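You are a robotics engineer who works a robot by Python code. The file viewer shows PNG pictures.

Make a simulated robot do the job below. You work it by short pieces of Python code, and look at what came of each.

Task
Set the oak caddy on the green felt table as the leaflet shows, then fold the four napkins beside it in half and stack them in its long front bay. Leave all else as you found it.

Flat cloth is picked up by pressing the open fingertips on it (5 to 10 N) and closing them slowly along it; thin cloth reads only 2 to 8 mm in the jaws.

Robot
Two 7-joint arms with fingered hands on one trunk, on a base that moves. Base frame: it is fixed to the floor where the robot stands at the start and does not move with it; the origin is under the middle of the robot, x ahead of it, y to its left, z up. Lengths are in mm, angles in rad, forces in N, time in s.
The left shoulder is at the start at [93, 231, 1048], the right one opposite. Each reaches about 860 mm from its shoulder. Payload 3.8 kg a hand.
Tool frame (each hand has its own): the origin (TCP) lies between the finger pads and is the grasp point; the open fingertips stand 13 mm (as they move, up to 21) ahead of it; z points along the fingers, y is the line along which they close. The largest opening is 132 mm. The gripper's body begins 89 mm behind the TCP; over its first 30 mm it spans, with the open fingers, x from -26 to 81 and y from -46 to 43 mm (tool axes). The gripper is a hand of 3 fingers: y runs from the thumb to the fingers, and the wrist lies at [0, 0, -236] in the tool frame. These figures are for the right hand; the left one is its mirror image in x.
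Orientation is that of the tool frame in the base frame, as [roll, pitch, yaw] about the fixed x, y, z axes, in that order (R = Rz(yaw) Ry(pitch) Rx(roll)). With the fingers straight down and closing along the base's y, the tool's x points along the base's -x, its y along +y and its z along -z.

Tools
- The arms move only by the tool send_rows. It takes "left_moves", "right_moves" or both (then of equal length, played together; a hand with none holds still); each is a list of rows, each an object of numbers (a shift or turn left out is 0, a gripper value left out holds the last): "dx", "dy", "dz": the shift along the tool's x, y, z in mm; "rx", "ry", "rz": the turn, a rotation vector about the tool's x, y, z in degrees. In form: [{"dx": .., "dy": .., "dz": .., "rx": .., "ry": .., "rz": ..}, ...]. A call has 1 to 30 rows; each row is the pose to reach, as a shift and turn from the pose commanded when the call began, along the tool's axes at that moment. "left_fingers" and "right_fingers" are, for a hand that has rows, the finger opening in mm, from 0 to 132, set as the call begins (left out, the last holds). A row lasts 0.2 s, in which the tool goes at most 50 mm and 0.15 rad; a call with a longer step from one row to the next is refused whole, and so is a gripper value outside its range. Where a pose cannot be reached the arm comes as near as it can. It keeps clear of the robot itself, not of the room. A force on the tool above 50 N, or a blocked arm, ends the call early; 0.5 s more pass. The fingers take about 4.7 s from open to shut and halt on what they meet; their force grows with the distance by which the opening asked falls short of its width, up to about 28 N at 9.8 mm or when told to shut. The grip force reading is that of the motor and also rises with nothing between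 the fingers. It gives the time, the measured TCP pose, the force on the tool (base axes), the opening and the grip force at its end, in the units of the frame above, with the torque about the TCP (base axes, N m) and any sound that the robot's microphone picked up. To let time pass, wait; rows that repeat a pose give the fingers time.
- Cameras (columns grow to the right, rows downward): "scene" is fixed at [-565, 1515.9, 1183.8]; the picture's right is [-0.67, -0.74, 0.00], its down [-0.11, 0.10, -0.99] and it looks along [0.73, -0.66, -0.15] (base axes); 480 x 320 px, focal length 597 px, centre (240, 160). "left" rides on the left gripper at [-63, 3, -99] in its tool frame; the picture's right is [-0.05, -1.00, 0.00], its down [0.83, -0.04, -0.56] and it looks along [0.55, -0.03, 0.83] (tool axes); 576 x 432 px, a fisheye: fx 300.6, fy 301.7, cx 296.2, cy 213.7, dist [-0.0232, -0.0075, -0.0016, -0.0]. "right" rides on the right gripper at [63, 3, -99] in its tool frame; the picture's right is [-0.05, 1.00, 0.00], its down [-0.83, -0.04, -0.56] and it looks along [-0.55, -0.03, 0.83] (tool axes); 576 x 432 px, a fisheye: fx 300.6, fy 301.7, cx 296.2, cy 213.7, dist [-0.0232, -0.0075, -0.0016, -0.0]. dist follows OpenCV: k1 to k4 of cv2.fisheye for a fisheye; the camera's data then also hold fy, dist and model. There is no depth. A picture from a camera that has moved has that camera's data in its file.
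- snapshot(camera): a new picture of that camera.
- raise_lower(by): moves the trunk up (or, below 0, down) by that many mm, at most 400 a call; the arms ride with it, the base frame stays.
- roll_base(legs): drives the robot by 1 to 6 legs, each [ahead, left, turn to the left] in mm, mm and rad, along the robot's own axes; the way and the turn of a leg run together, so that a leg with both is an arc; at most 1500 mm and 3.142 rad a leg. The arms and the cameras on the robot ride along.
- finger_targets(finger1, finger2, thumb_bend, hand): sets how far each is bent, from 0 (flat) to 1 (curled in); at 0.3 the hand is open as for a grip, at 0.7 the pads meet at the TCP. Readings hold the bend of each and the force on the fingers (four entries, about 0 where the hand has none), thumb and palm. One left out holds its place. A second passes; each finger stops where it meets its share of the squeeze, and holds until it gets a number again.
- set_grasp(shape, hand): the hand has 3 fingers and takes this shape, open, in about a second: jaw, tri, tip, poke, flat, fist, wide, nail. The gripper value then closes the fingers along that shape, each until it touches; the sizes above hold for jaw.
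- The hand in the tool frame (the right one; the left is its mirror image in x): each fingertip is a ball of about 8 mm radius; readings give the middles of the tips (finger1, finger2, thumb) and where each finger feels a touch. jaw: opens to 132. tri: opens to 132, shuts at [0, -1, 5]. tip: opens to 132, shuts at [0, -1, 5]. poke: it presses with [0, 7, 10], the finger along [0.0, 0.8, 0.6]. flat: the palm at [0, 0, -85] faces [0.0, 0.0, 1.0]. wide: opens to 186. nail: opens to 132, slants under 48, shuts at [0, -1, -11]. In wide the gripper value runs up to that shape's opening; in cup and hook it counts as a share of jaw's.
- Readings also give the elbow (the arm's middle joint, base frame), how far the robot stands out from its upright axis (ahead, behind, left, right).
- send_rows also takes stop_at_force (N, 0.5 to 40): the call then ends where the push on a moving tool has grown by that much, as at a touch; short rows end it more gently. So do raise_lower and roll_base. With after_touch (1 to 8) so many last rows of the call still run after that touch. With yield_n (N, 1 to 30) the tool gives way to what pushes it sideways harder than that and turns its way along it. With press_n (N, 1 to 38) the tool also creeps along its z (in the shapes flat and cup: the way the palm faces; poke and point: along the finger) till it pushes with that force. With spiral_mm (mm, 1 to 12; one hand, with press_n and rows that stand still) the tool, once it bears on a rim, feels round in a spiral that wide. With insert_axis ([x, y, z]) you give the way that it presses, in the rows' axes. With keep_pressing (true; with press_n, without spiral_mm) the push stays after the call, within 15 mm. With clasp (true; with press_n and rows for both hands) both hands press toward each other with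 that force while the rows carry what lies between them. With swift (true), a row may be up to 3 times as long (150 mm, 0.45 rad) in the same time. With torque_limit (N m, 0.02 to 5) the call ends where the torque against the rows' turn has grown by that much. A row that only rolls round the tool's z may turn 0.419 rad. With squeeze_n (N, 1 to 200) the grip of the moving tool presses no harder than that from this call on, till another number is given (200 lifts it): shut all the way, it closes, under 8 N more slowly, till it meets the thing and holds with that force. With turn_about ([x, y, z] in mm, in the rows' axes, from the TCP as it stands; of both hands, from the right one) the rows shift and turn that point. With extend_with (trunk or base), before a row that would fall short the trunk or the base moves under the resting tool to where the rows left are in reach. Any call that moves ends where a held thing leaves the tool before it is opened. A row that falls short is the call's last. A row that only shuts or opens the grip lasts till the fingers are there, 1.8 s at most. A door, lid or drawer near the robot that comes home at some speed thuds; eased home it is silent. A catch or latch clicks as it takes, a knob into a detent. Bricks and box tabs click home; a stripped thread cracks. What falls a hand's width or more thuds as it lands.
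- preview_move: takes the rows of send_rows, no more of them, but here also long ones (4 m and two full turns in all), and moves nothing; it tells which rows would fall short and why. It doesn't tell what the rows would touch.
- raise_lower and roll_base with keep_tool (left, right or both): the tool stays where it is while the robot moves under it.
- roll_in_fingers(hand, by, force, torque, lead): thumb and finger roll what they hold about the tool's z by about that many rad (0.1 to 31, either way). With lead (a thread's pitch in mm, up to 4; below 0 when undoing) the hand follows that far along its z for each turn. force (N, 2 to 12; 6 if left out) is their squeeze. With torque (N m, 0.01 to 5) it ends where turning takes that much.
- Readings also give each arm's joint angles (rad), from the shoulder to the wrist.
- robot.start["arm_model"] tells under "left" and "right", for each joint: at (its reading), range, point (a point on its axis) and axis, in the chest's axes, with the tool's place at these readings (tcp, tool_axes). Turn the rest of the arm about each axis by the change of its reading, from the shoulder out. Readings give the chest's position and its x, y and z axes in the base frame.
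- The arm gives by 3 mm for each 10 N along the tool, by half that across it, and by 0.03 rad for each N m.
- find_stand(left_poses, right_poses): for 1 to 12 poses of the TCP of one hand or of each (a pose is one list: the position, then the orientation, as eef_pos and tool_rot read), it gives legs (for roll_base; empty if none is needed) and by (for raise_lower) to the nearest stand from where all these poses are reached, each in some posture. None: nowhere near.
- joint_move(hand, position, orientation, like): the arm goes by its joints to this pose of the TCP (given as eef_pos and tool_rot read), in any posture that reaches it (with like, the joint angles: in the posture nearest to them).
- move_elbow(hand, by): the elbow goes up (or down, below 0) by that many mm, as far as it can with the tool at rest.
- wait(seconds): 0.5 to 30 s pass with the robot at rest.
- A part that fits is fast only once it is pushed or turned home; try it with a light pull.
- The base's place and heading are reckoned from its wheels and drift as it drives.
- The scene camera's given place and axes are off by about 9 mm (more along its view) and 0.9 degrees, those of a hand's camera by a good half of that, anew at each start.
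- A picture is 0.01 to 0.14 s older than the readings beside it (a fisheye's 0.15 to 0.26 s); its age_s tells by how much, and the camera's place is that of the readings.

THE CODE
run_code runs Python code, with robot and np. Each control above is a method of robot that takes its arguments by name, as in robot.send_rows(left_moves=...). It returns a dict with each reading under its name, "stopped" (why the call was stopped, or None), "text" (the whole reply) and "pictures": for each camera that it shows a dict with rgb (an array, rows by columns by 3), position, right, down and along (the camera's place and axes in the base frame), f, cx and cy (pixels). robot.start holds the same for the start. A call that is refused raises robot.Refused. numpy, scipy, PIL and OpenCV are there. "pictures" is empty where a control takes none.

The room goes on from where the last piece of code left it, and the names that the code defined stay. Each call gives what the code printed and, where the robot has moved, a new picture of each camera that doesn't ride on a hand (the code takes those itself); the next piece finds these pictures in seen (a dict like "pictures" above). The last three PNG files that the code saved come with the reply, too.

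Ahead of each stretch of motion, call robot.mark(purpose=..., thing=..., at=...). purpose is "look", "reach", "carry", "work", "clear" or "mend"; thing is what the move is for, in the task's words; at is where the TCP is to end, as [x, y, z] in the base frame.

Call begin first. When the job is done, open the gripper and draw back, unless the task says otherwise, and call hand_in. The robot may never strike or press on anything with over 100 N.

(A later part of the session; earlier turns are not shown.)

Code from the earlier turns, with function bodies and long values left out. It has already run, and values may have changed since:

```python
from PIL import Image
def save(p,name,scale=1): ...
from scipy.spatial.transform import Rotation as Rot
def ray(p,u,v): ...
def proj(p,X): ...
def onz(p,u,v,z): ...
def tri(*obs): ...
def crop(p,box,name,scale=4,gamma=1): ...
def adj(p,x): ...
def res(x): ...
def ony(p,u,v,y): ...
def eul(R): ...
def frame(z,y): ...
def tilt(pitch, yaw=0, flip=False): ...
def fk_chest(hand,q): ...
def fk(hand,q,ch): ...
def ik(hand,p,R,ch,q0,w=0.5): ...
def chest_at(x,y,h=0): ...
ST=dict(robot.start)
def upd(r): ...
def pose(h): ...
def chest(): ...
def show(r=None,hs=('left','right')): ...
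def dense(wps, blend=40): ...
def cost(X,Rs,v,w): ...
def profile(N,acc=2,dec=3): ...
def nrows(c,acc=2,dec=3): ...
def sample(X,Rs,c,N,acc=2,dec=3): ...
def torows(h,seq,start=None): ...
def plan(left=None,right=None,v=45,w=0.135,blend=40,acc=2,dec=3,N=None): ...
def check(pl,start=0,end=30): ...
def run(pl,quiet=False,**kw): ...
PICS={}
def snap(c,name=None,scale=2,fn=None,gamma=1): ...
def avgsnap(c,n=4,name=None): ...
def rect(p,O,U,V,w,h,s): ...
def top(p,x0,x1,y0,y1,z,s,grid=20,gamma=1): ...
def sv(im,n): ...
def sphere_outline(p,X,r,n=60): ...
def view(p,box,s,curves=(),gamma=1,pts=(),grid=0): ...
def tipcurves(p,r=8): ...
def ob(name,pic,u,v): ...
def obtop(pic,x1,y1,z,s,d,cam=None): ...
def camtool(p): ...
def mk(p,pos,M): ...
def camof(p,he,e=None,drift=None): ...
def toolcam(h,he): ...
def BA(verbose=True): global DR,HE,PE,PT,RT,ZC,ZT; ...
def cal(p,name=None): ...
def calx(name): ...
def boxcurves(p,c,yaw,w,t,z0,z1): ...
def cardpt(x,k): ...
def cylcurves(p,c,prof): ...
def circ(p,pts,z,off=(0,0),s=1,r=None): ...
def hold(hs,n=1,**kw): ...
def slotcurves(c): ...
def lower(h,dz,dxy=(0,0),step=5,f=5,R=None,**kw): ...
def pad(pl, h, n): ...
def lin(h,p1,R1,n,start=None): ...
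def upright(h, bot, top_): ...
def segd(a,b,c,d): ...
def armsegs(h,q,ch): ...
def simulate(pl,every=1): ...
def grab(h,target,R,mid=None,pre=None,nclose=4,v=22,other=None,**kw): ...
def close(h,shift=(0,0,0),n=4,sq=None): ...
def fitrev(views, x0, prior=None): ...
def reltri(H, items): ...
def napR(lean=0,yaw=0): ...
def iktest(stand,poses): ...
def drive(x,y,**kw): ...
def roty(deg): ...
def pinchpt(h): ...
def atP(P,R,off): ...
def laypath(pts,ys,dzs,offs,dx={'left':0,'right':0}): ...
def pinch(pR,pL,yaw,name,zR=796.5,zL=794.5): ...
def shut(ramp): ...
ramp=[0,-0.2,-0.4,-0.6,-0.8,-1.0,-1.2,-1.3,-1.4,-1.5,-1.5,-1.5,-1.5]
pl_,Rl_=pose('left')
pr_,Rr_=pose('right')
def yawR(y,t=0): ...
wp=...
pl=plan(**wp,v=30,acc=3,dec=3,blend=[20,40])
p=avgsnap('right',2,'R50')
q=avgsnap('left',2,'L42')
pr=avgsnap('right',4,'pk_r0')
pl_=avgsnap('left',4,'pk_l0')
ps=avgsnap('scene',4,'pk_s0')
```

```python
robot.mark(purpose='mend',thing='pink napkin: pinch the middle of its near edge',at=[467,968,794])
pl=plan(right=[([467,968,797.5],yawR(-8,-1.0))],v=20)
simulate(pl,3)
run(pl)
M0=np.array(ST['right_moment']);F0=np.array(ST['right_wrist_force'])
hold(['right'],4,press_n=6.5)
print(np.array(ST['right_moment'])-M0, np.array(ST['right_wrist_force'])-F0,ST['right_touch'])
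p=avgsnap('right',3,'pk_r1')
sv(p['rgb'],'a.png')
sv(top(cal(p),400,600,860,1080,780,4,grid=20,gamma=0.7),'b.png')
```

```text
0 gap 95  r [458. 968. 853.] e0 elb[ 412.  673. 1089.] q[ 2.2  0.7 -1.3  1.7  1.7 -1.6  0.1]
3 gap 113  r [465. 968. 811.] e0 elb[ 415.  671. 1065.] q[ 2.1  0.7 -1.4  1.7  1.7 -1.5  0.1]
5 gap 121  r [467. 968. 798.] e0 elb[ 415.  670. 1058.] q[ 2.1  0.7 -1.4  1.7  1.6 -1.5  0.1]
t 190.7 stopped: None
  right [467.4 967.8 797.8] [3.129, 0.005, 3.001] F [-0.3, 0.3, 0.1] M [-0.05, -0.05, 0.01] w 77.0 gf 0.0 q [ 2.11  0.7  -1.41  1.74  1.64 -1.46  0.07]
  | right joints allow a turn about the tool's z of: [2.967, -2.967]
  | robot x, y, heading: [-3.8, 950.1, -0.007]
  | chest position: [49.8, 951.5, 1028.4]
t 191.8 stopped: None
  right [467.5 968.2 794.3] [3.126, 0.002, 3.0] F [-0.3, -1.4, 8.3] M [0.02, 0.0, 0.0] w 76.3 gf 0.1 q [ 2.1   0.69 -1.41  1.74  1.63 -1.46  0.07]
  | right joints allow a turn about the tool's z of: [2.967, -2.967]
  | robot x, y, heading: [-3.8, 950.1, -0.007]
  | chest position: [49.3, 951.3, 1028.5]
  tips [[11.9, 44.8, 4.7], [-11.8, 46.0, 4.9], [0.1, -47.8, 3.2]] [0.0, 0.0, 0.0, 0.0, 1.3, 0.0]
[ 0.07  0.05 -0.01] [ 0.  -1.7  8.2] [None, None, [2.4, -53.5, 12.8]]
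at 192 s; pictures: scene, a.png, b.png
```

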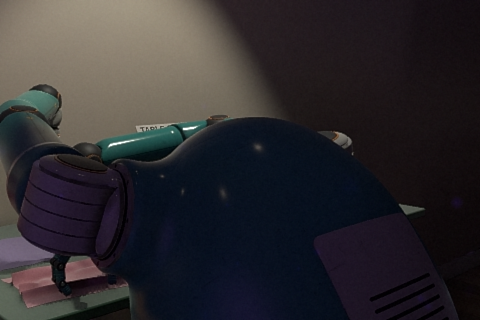

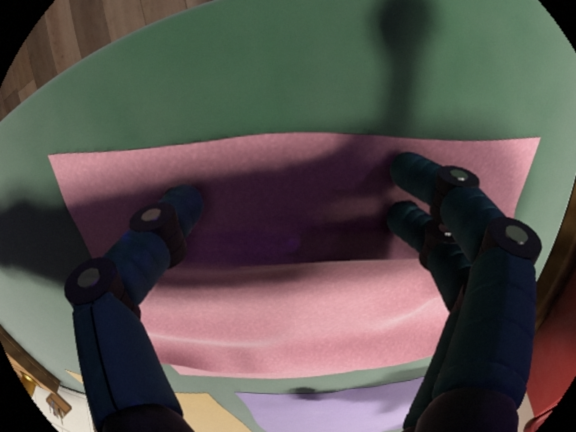

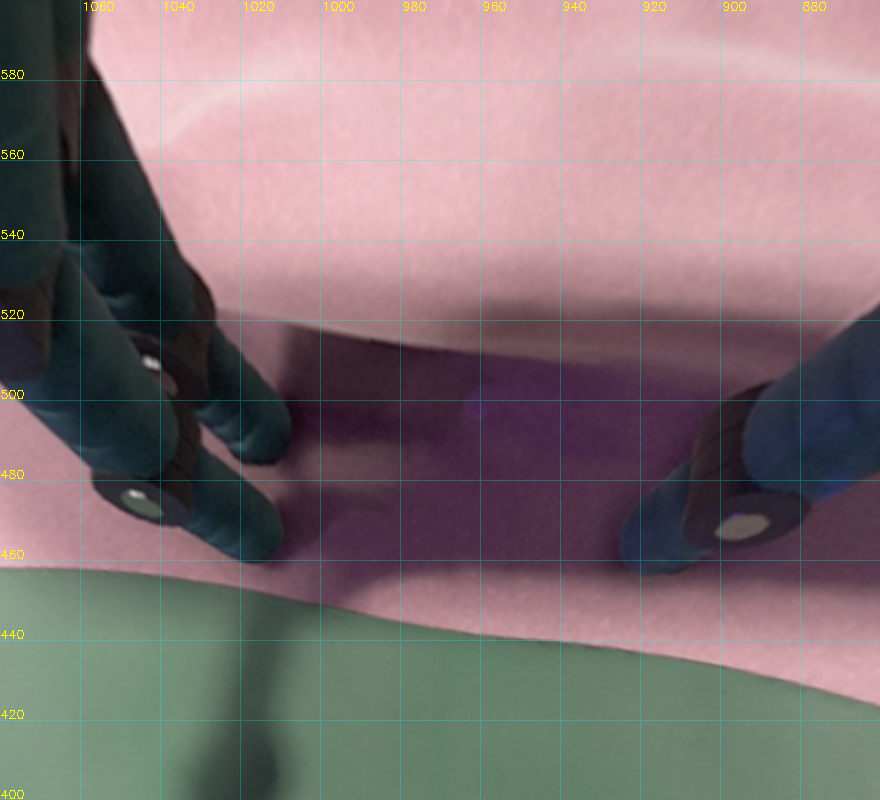

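```python
robot.mark(purpose='mend',thing='pink napkin: pinch up its near edge',at=[467,968,794])
p0,R0=pose('right')
ramp=[0.1,0.2,0.3,0.4,0.5,0.6,0.7,0.8,1.0,1.2,1.4,1.6,1.8,1.8,1.8,1.8]
pl={'right':[(p0,R0@Rot.from_euler('x',np.radians(-a)).as_matrix()) for a in ramp]}
run(pl,press_n=7,right_fingers=0,squeeze_n=22)
print(ST['right_fingertips'],ST['right_finger forces'],ST['right_touch'])
p=avgsnap('right',3,'pk_r2');q=avgsnap('left',3,'pk_l2')
sv(np.hstack([q['rgb'],p['rgb']]),'a.png')
sv(view(p,(150,80,450,330),3.5,gamma=0.6),'b.png')
sv(top(cal(q),400,700,800,1120,780,3,grid=20),'c.png')
```

```text
t 195.5 stopped: None
  right [467.2 967.8 795.7] [3.105, 0.003, 3.002] F [0.0, -0.1, 7.3] M [-0.35, 0.01, 0.02] w 28.6 gf 0.1 q [ 2.1   0.71 -1.4   1.76  1.62 -1.45  0.07]
  | right joints allow a turn about the tool's z of: [2.967, -2.967]
  | robot x, y, heading: [-3.8, 950.1, -0.007]
  | chest position: [49.4, 951.4, 1028.4]
[[12.1, 6.6, 6.3], [-12.2, 1.3, 4.7], [0.5, -42.2, 4.3]] [0.1, 0.0, 0.1, 0.1, 6.7, 0.1] [None, None, [2.2, -46.4, 13.8]]
at 196 s; pictures: scene, a.png, b.png, c.png
```

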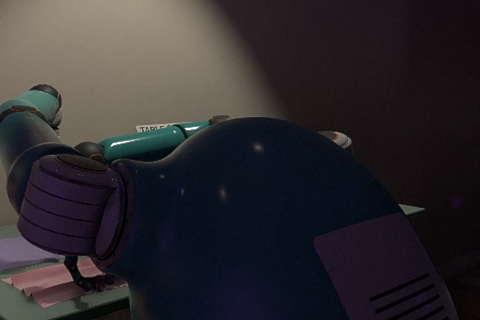

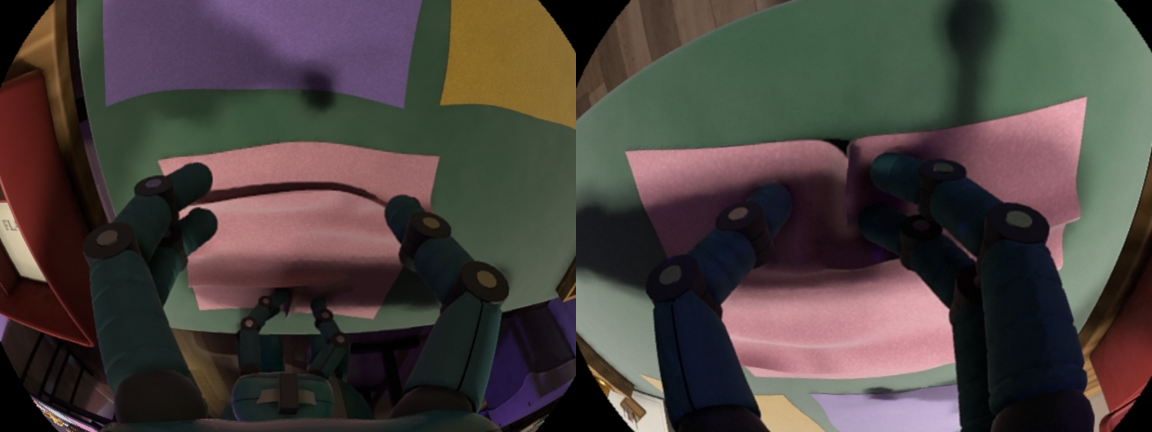

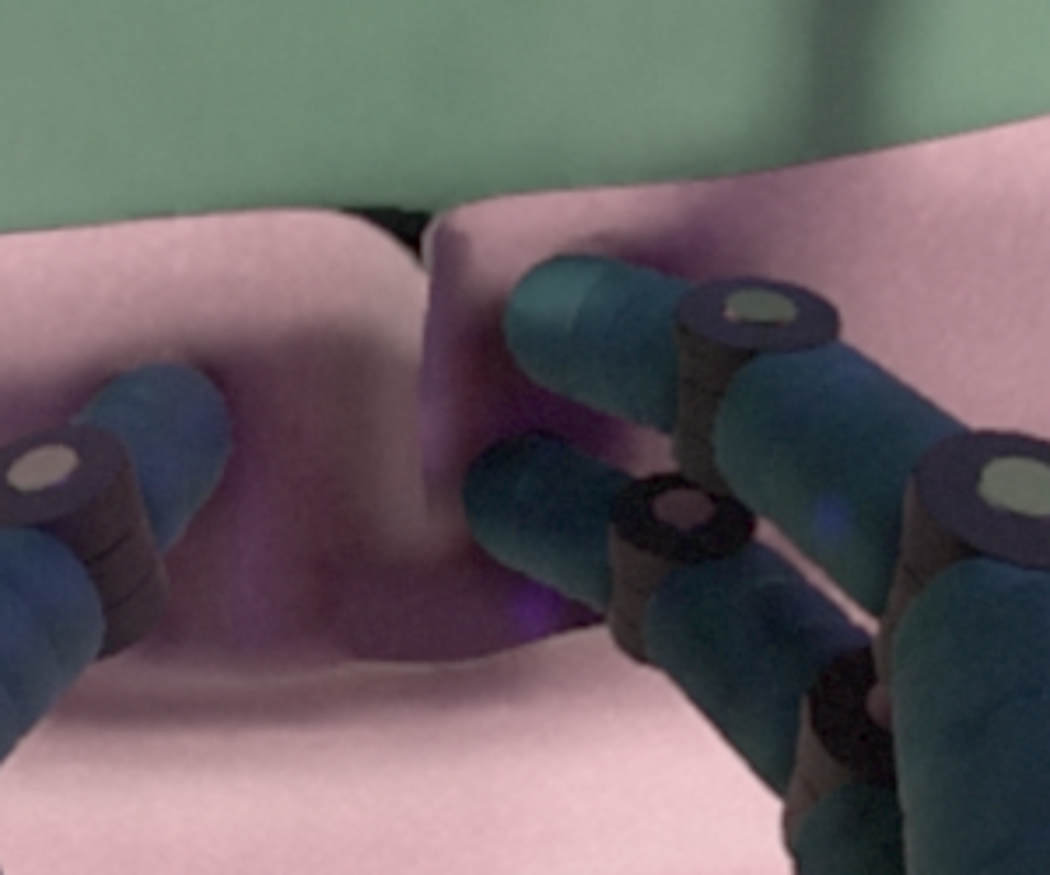

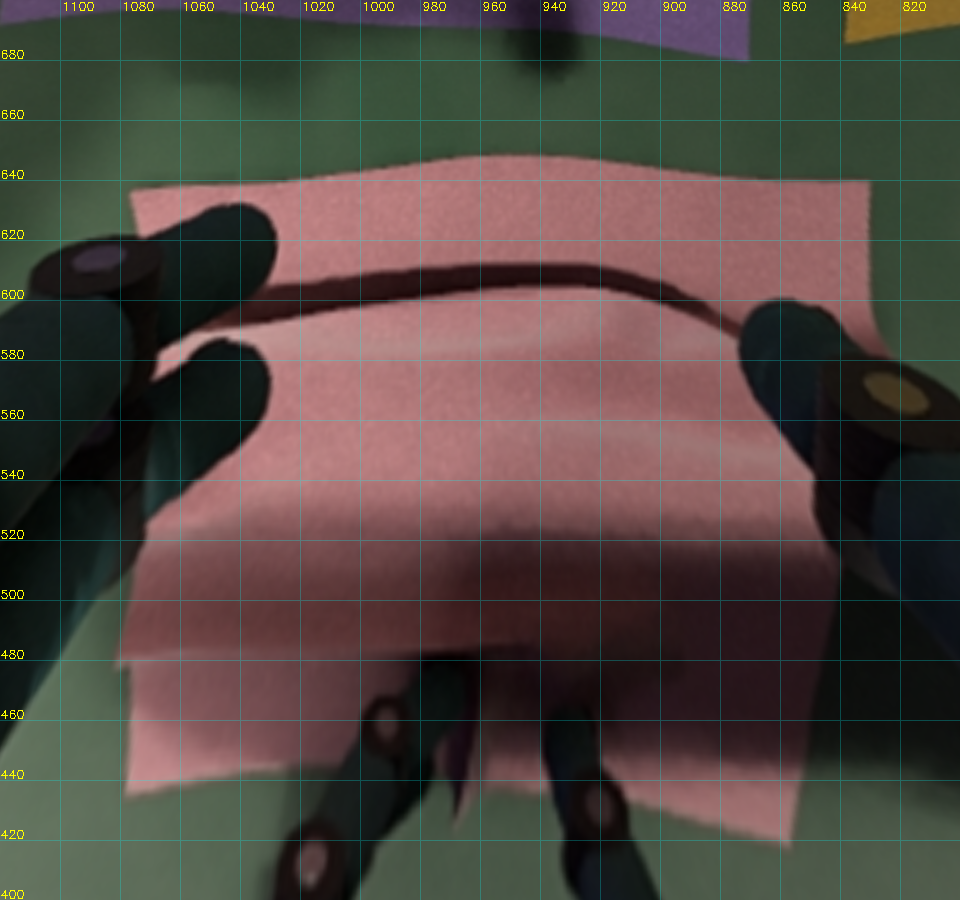

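```python
print(ST['right_bend'])
r=robot.snapshot(camera='right');print(r['text'][:1500]);print(list(r.keys()))
r=upd(robot.wait(seconds=0.5));show(r,['right']);print(ST['right_bend'],ST['right_fingertips'],ST['right_finger forces'],ST['right_touch'])
sv(view(PICS['pk_l2'],(200,250,380,400),6,gamma=0.55),'a.png')
```

```text
[0.7, 0.72, 0.5]
taken
['stopped', 'text', 'taken', 'pictures']
t 196.2 stopped: None
  right [467.  968.3 793.5] [3.098, 0.0, 3.004] F [-0.9, 0.0, 3.6] M [-0.11, -0.01, -0.01] w 13.4 gf 22.5 q [ 2.09  0.71 -1.4   1.76  1.62 -1.44  0.07]
  | robot x, y, heading: [-3.8, 950.1, -0.007]
  | chest position: [49.7, 951.5, 1028.3]
[0.77, 0.78, 0.58] [[11.7, -7.7, -1.2], [-12.5, -10.4, 0.3], [-0.6, -24.7, 0.9]] [0.0, 0.1, 0.0, 0.0, 0.0, 0.1] [None, None, [2.2, -46.4, 13.8]]
at 196 s; pictures: scene, a.png
```

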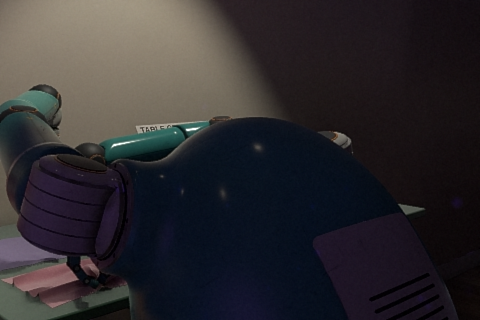

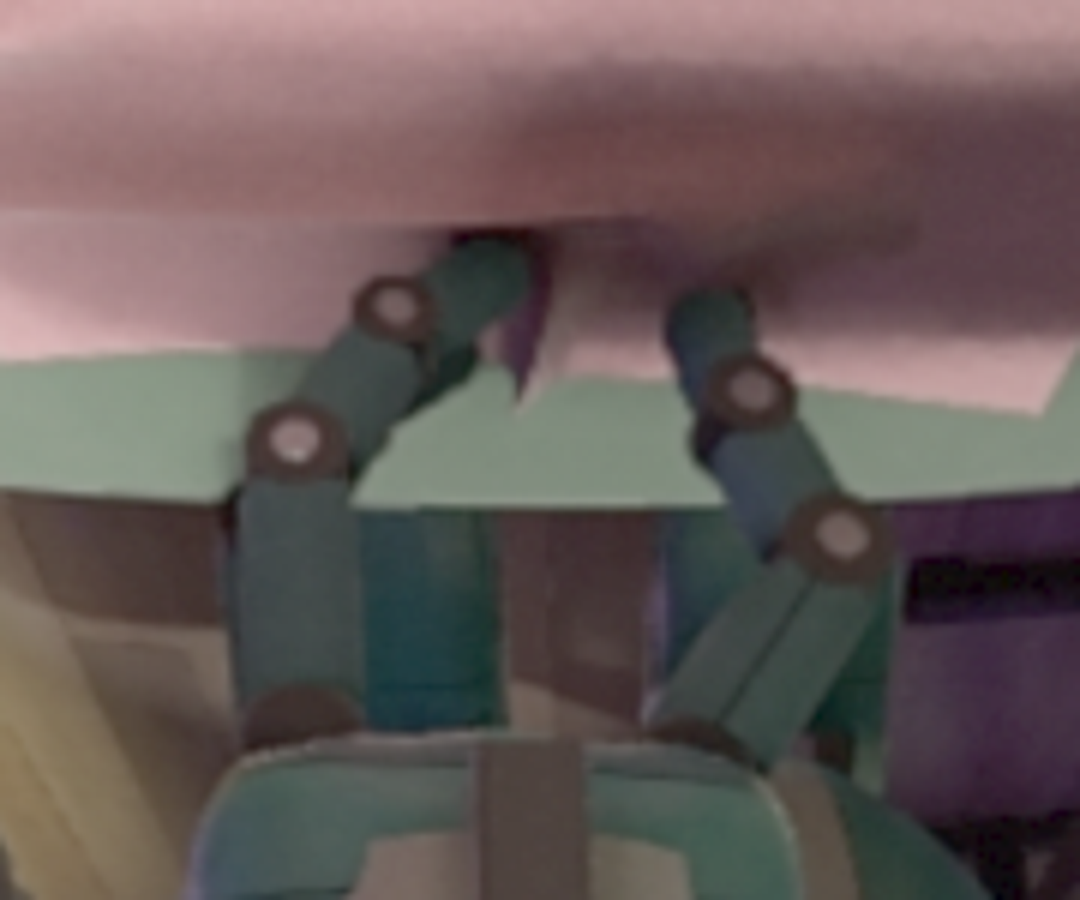

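```python
p=avgsnap('right',4,'pk_r3');q=avgsnap('left',4,'pk_l3')
sv(np.hstack([q['rgb'],p['rgb']]),'a.png')
sv(view(p,(150,80,450,330),3.5,gamma=0.6),'b.png')
sv(view(q,(200,250,380,400),6,gamma=0.55),'c.png')
```

```text
at 196 s; pictures: a.png, b.png, c.png
```

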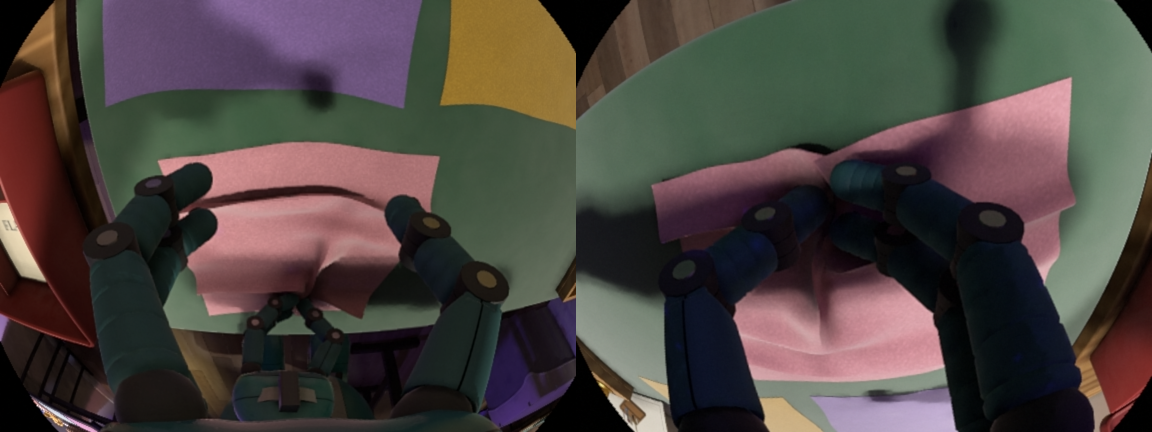

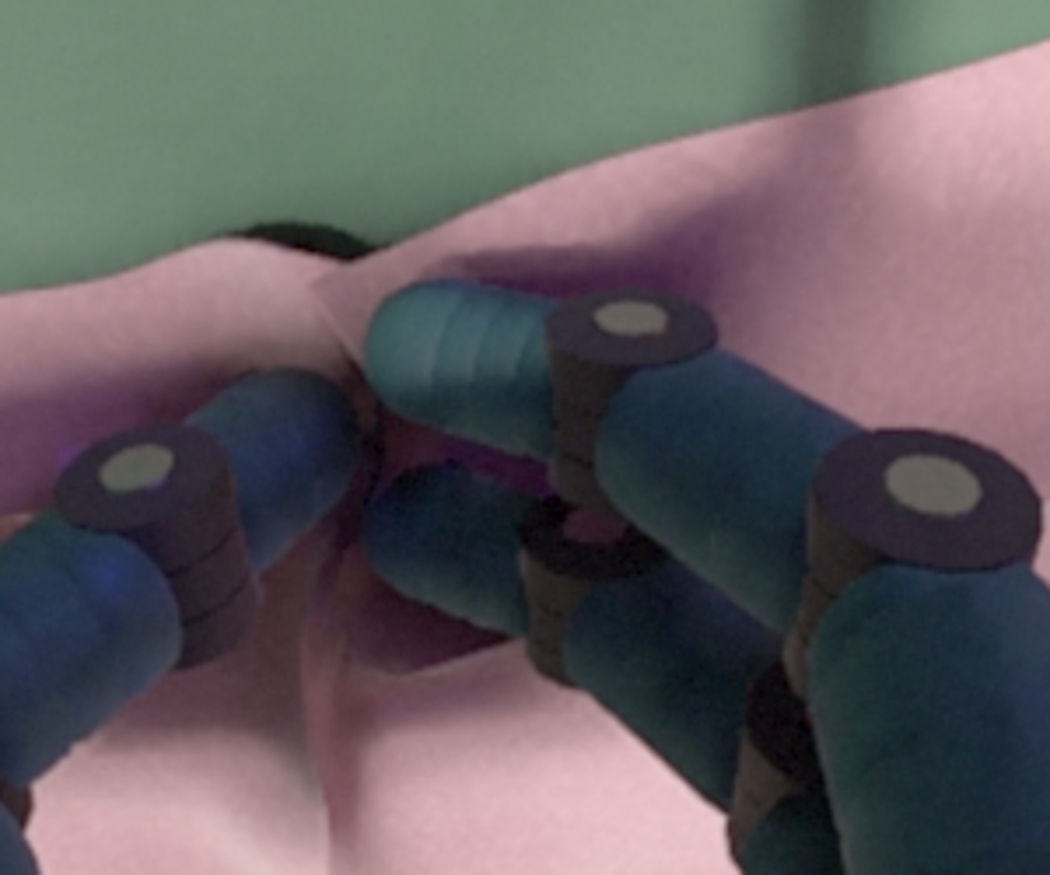

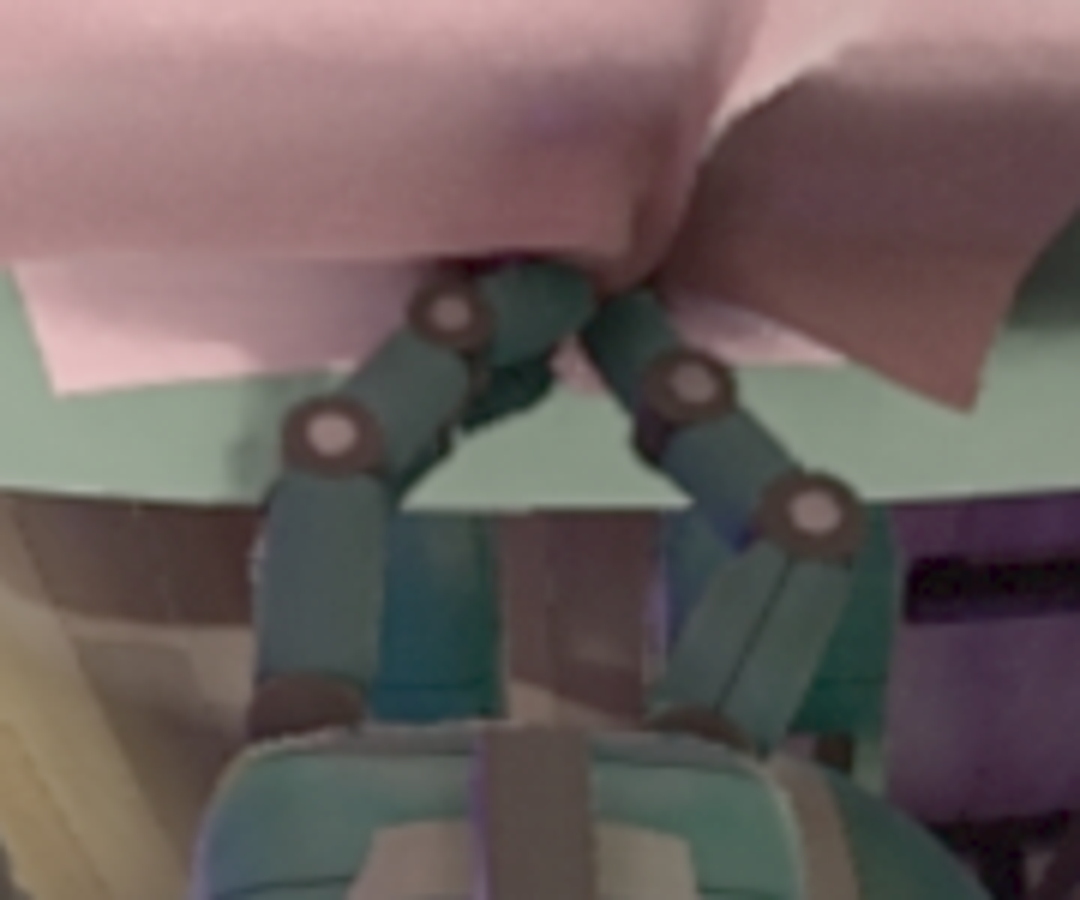

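```python
p0,R0=pose('right')
robot.mark(purpose='mend',thing='pink napkin: draw its pleats out',at=[440,970,815])
pl=plan(right=[(p0+[-6,0.5,14],yawR(-7,-1.5)),([440,971,815],yawR(-5,-1))],v=10,blend=8)
run(pl)
print(ST['right_bend'],ST['right_fingertips'],ST['right_finger forces'])
p=avgsnap('right',4,'pk_r4');q=avgsnap('left',4,'pk_l4')
sv(np.hstack([q['rgb'],p['rgb']]),'a.png')
sv(view(p,(150,80,450,330),3.5,gamma=0.6),'b.png')
sv(top(cal(q),380,700,800,1120,780,3,grid=20),'c.png')
```

```text
t 198.1 stopped: None
  right [440.1 970.9 813.9] [3.117, 0.0, 3.051] F [-0.3, 0.3, 0.0] M [-0.05, -0.06, 0.0] w 10.6 gf 22.0 q [ 2.13  0.71 -1.37  1.84  1.66 -1.48  0.1 ]
  | right joints allow a turn about the tool's z of: [3.491, -2.967]
  | robot x, y, heading: [-3.8, 950.1, -0.007]
  | chest position: [49.7, 951.4, 1028.4]
[0.77, 0.77, 0.59] [[12.0, -7.3, 0.9], [-12.4, -9.2, 1.2], [-0.3, -23.6, 1.2]] [0.0, 0.0, 0.0, 0.1, 0.1, 0.0]
at 198 s; pictures: scene, a.png, b.png, c.png
```

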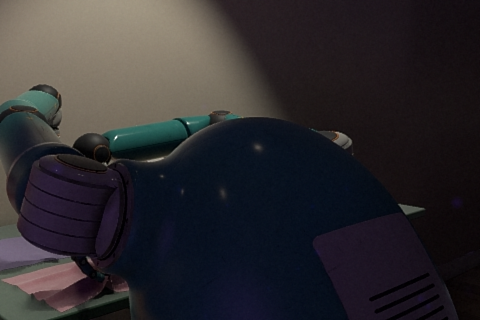

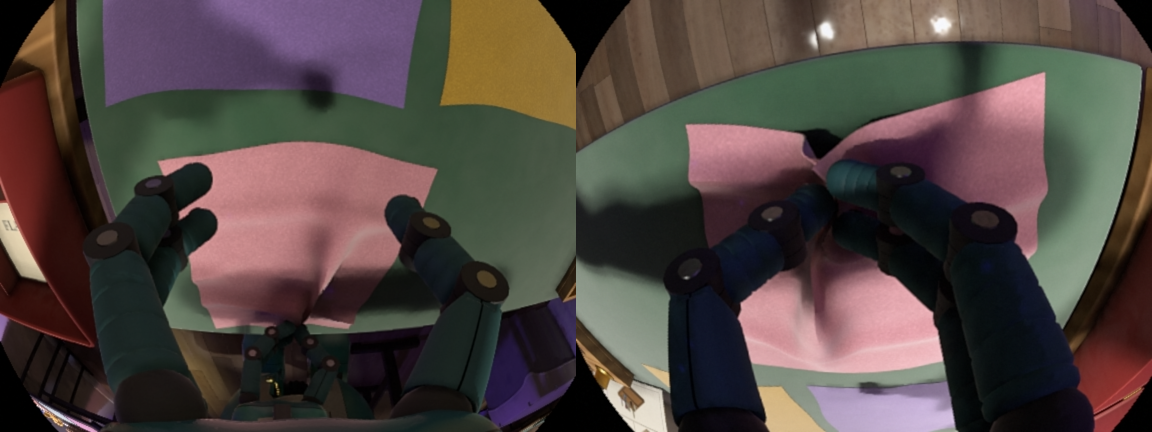

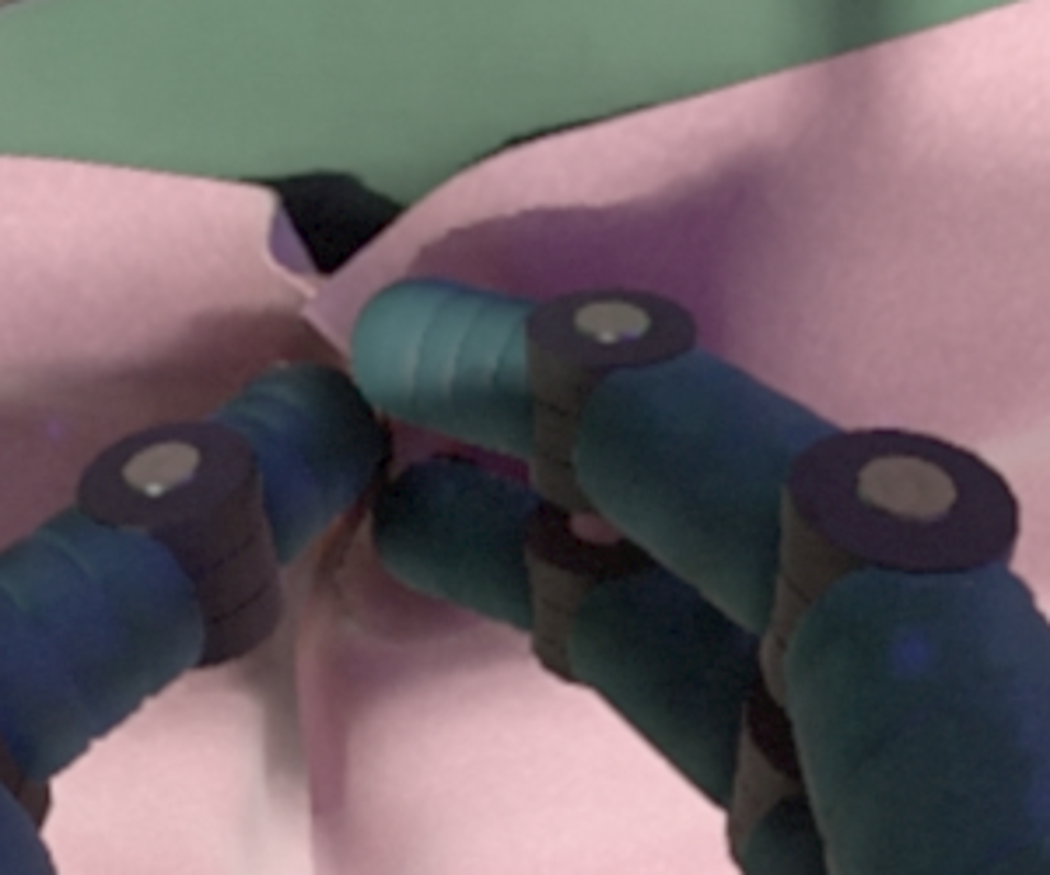

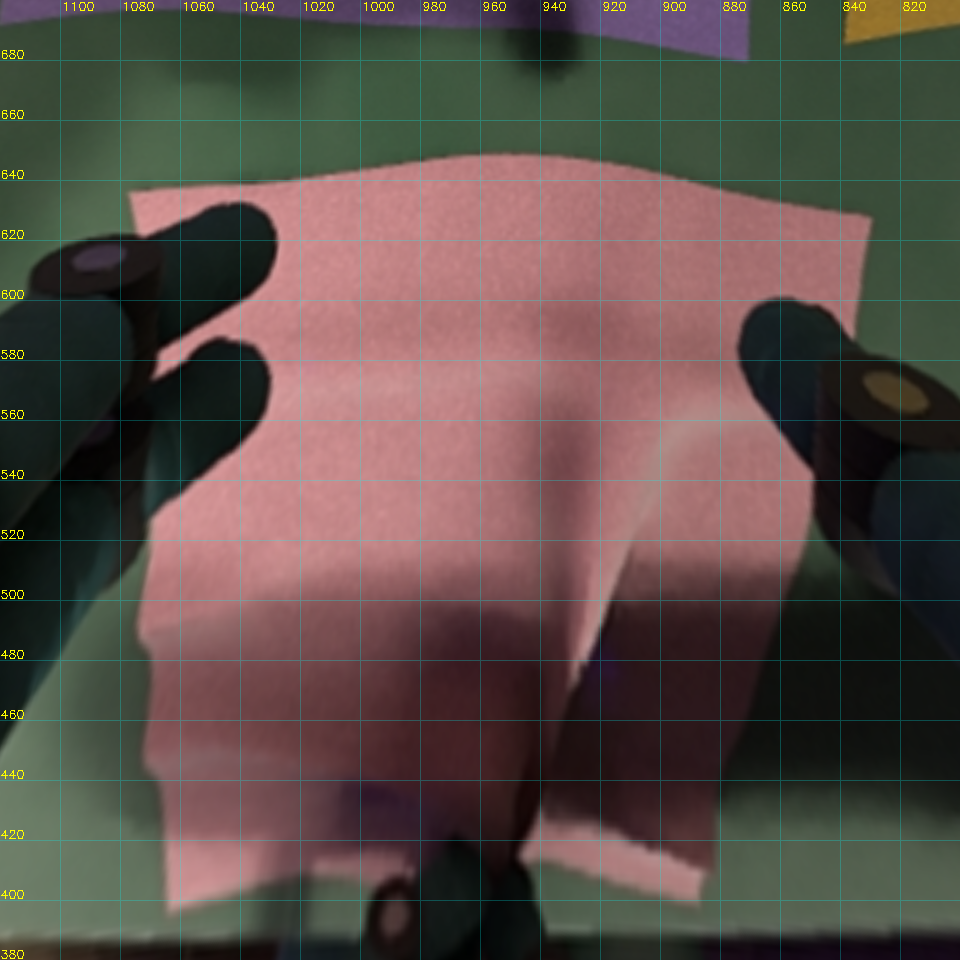

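```python
p=cal(PICS['pk_r4']);q=cal(PICS['pk_l4'])
sv(top(p,370,680,800,1120,781,3,grid=20,gamma=0.7),'a.png')
sv(view(PICS['pk_r4'],(90,50,490,260),3,gamma=0.6),'b.png')
sv(view(PICS['pk_l4'],(180,230,400,360),5,gamma=0.6),'c.png')
```

```text
at 198 s; pictures: a.png, b.png, c.png
```

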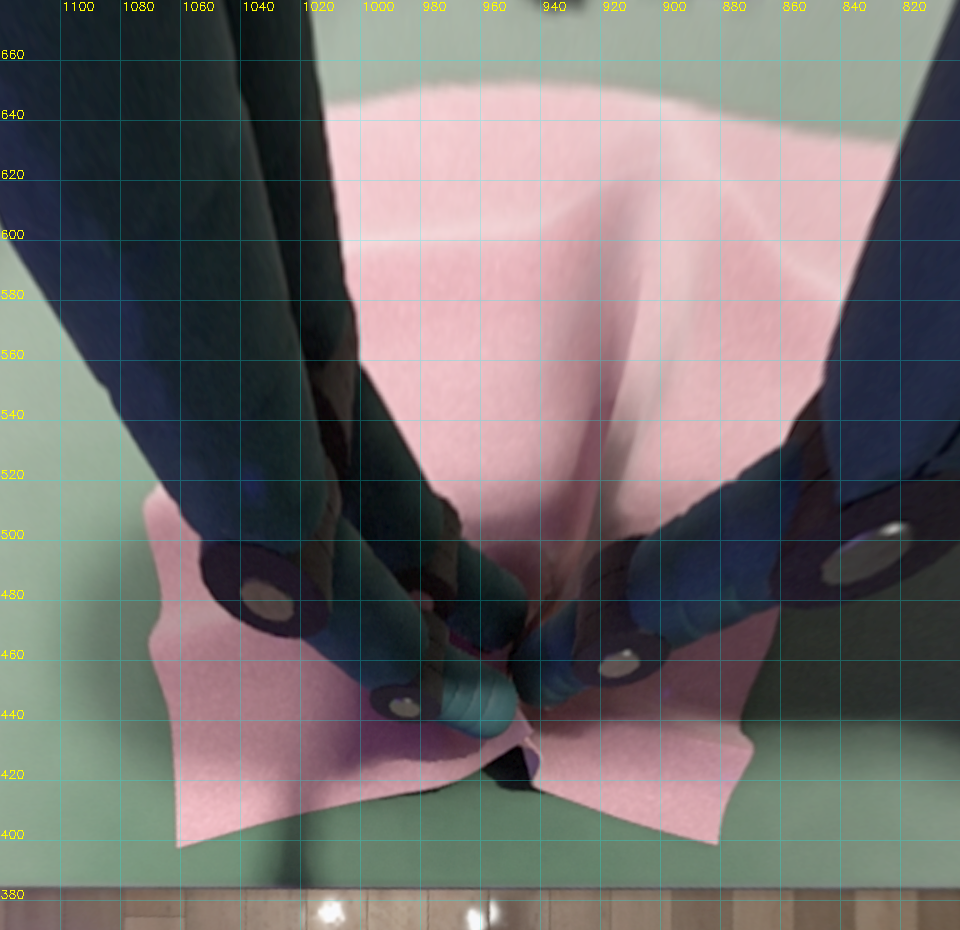

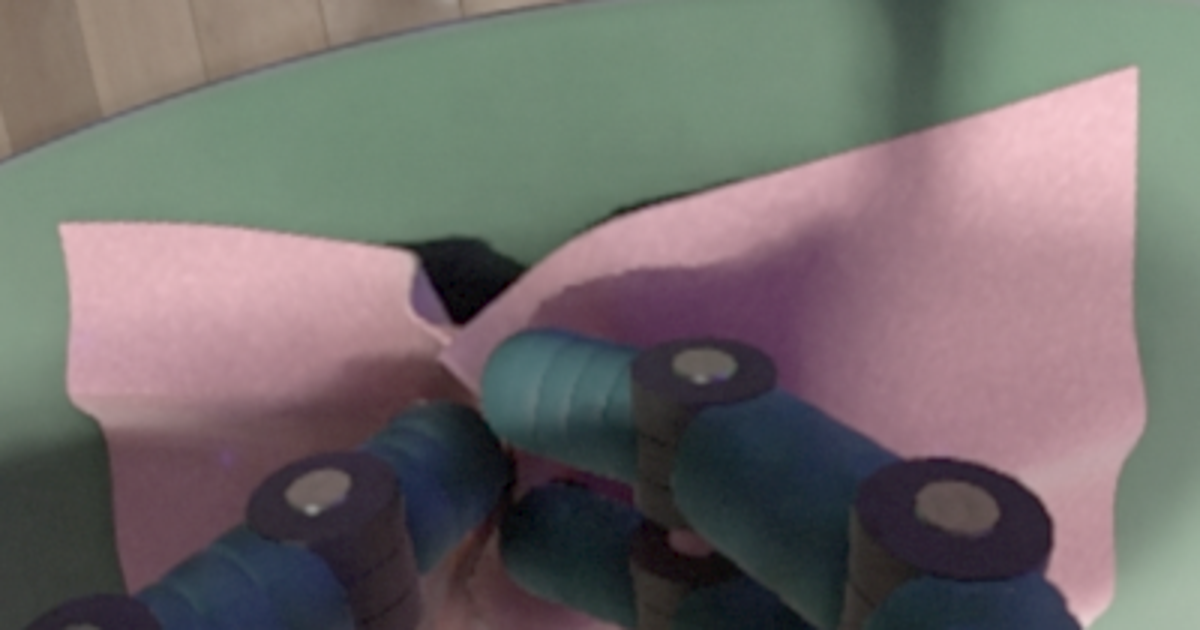

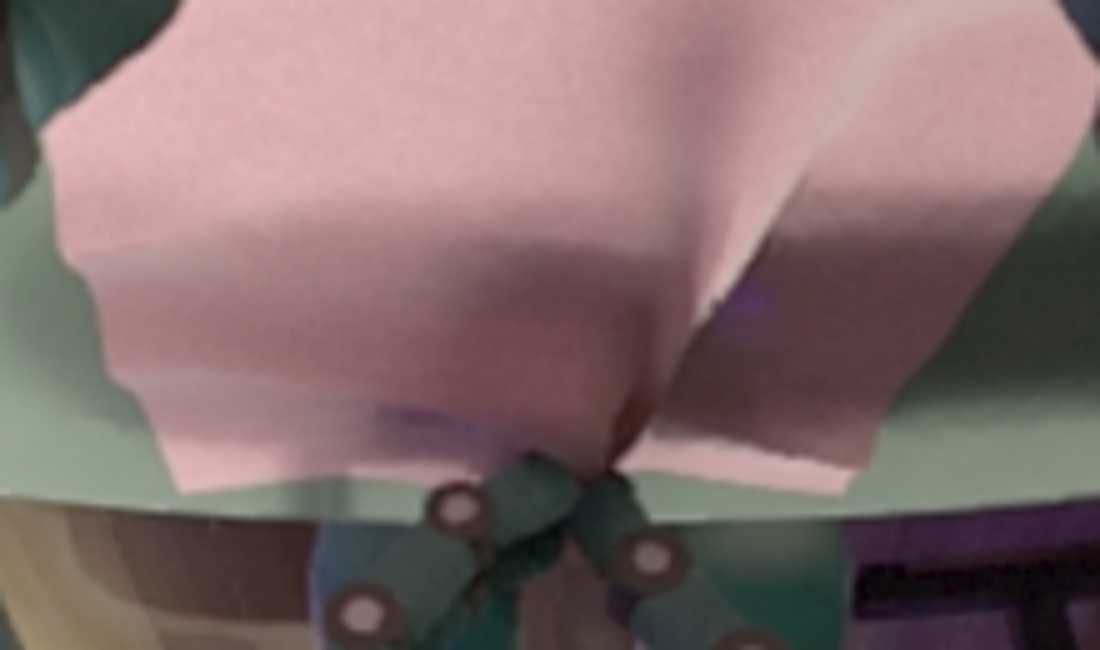

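```python
robot.mark(purpose='mend',thing='pink napkin: pinch the middle of its far edge',at=[622,954,792])
pl=plan(left=[([626,954,825],yawR(0,-0.8)),([622,954,795],yawR(0,-0.8))],v=25,blend=15)
simulate(pl,2)
run(pl)
M0=np.array(ST['left_moment']);F0=np.array(ST['left_wrist_force'])
hold(['left'],4,press_n=5.5)
def cop(h,M0,F0):
    p,R=pose(h);M=R.T@(np.array(ST[h+'_moment'])-M0);F=R.T@(np.array(ST[h+'_wrist_force'])-F0)
    # tool frame: contact at z=+13 mm ; Mx=y*Fz-z*Fy
    y=(M[0]*1000+13*F[1])/F[2];x=-(M[1]*1000-13*F[0])/F[2]
    T=np.array(ST[h+'_fingertips']);yf=(T[0,1]+T[1,1])/2;yt=T[2,1];N=-F[2]
    print(h,'N %.1f cop x %.0f y %.0f  thumb share %.2f'%(N,x,y,(yf-y)/(yf-yt)),'tips',T.tolist(),'ff',ST[h+'_finger forces'],'bend',ST[h+'_bend']);return N,(yf-y)/(yf-yt)
cop('left',M0,F0)
q=avgsnap('left',3,'pk_l5')
sv(q['rgb'],'a.png')
sv(top(cal(q),480,700,810,1100,780,3.5,grid=20,gamma=0.7),'b.png')
```

```text
0 gap 124  l [656. 954. 891.] e0 elb[ 410. 1119. 1091.] q[ 2.3  0.4 -1.4  0.6 -1.4  1.7 -0.9]
2 gap 129  l [639. 954. 854.] e0 elb[ 418. 1152. 1076.] q[ 2.2  0.5 -1.4  0.8 -1.4  1.6 -0.8]
4 gap 126  l [624. 954. 813.] e0 elb[ 421. 1169. 1057.] q[ 2.2  0.5 -1.4  1.  -1.5  1.5 -0.7]
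6 gap 125  l [622. 954. 795.] e0 elb[ 421. 1172. 1048.] q[ 2.1  0.5 -1.4  1.  -1.5  1.5 -0.6]
t 200.1 stopped: None
  left [622.4 954.6 794.3] [3.128, 0.005, 3.14] F [-0.8, -0.5, 0.1] M [0.09, -0.14, -0.01] w 77.0 gf 0.1 q [ 2.12  0.52 -1.43  1.   -1.48  1.51 -0.64]
  | left joints allow a turn about the tool's z of: [2.269, -3.665]
  | robot x, y, heading: [-3.8, 950.1, -0.007]
  | chest position: [49.7, 951.5, 1028.4]
t 201.2 stopped: None
  left [622.7 954.4 791.4] [3.126, 0.009, 3.14] F [-1.5, 0.2, 7.1] M [0.11, -0.15, 0.01] w 77.0 gf 0.1 q [ 2.12  0.52 -1.43  1.   -1.49  1.51 -0.63]
  | left joints allow a turn about the tool's z of: [2.269, -3.665]
  | robot x, y, heading: [-3.8, 950.1, -0.007]
  | chest position: [49.2, 951.5, 1028.5]
  tips [[-11.2, 47.0, 4.2], [12.3, 46.0, 4.1], [0.5, -47.2, 4.9]] [0.1, 0.0, 0.0, 0.1, 0.0, 0.1]
left N 7.0 cop x -3 y 1  thumb share 0.48 tips [[-11.2, 47.0, 4.2], [12.3, 46.0, 4.1], [0.5, -47.2, 4.9]] ff [0.1, 0.0, 0.0, 0.1, 0.0, 0.1] bend [0.47, 0.47, 0.47]
at 201 s; pictures: scene, a.png, b.png
```

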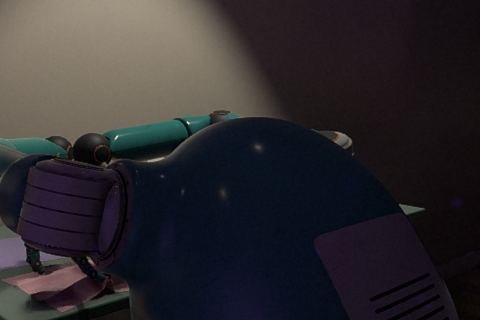

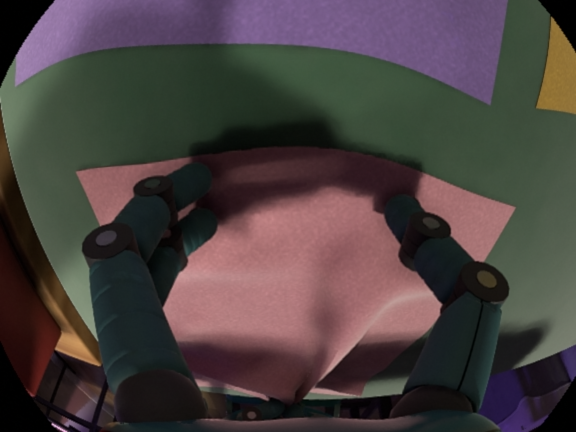

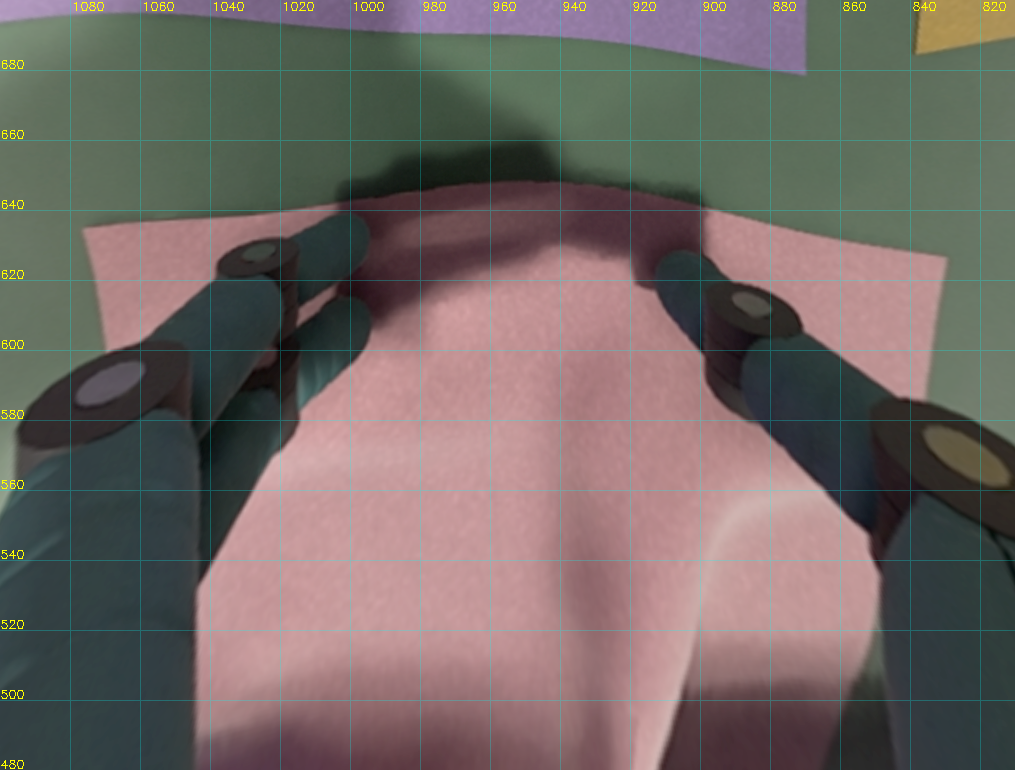

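```python
robot.mark(purpose='mend',thing='pink napkin: pinch up its far edge',at=[622,954,792])
hold(['left'],7,press_n=6,left_fingers=44,squeeze_n=22)
cop('left',M0,F0)
q=avgsnap('left',3,'pk_l6')
sv(q['rgb'],'a.png')
sv(top(cal(q),480,700,810,1100,780,3.5,grid=20,gamma=0.7),'b.png')
```

```text
t 203.5 stopped: None
  left [622.7 954.7 790.6] [3.13, 0.009, 3.14] F [-0.9, 0.9, 6.3] M [-0.01, -0.14, 0.01] w 20.0 gf 1.2 q [ 2.12  0.52 -1.43  1.   -1.49  1.5  -0.64]
  | left joints allow a turn about the tool's z of: [2.269, -3.665]
  | robot x, y, heading: [-3.8, 950.1, -0.007]
  | chest position: [49.3, 951.5, 1028.4]
  tips [[-11.9, 16.8, 3.9], [11.5, 16.2, 4.5], [0.0, -13.9, 2.6]] [0.1, 0.1, 0.0, 0.0, 0.1, 0.0]
left N 6.2 cop x -0 y -19  thumb share 1.18 tips [[-11.9, 16.8, 3.9], [11.5, 16.2, 4.5], [0.0, -13.9, 2.6]] ff [0.1, 0.1, 0.0, 0.0, 0.1, 0.0] bend [0.65, 0.66, 0.65]
at 204 s; pictures: scene, a.png, b.png
```

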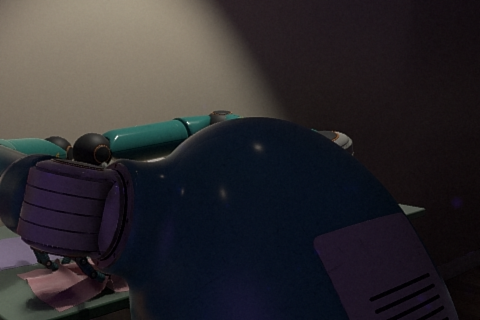

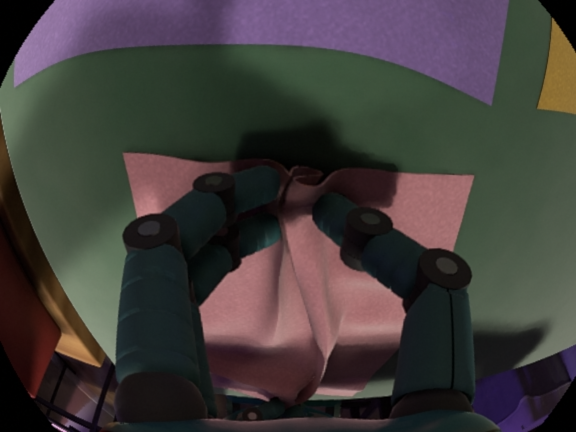

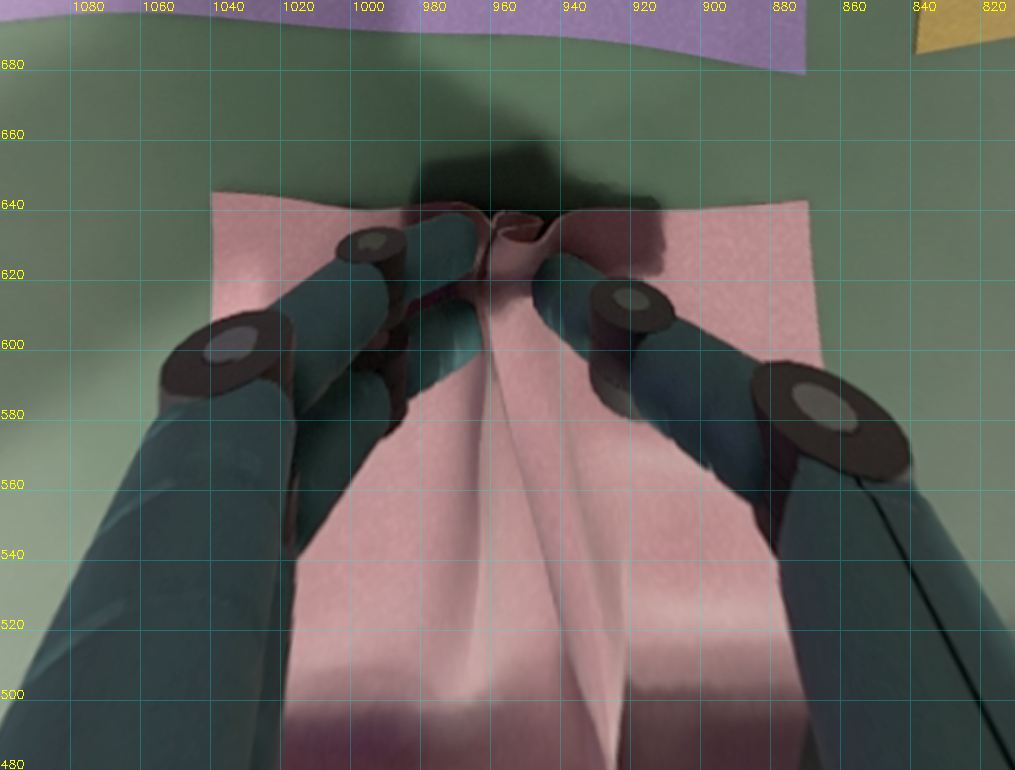

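```python
hold(['left'],6,press_n=5,left_fingers=0,squeeze_n=22)
cop('left',M0,F0)
q=avgsnap('left',3,'pk_l7');p=avgsnap('right',3,'pk_r7')
sv(np.hstack([q['rgb'],p['rgb']]),'a.png')
sv(view(q,(150,100,450,330),3.5,gamma=0.6),'b.png')
print(ST['right_width'],ST['right_fingertips'])
```

```text
t 205.4 stopped: None
  left [622.9 954.8 789.8] [3.128, 0.007, 3.14] F [-0.6, 0.8, 6.5] M [0.1, -0.09, -0.01] w 9.2 gf 21.6 q [ 2.11  0.52 -1.43  0.99 -1.49  1.51 -0.64]
  | left joints allow a turn about the tool's z of: [2.269, -3.665]
  | robot x, y, heading: [-3.8, 950.1, -0.007]
  | chest position: [49.4, 951.5, 1028.4]
  tips [[-12.2, 9.0, 3.1], [11.2, 7.8, 2.5], [0.5, -4.6, 0.4]] [0.0, 0.0, 0.0, 0.0, 0.0, 0.1]
left N 6.4 cop x 8 y -1  thumb share 0.74 tips [[-12.2, 9.0, 3.1], [11.2, 7.8, 2.5], [0.5, -4.6, 0.4]] ff [0.0, 0.0, 0.0, 0.0, 0.0, 0.1] bend [0.7, 0.71, 0.69]
10.6 [[12.0, -7.3, 0.9], [-12.4, -9.2, 1.2], [-0.3, -23.6, 1.2]]
at 206 s; pictures: scene, a.png, b.png
```

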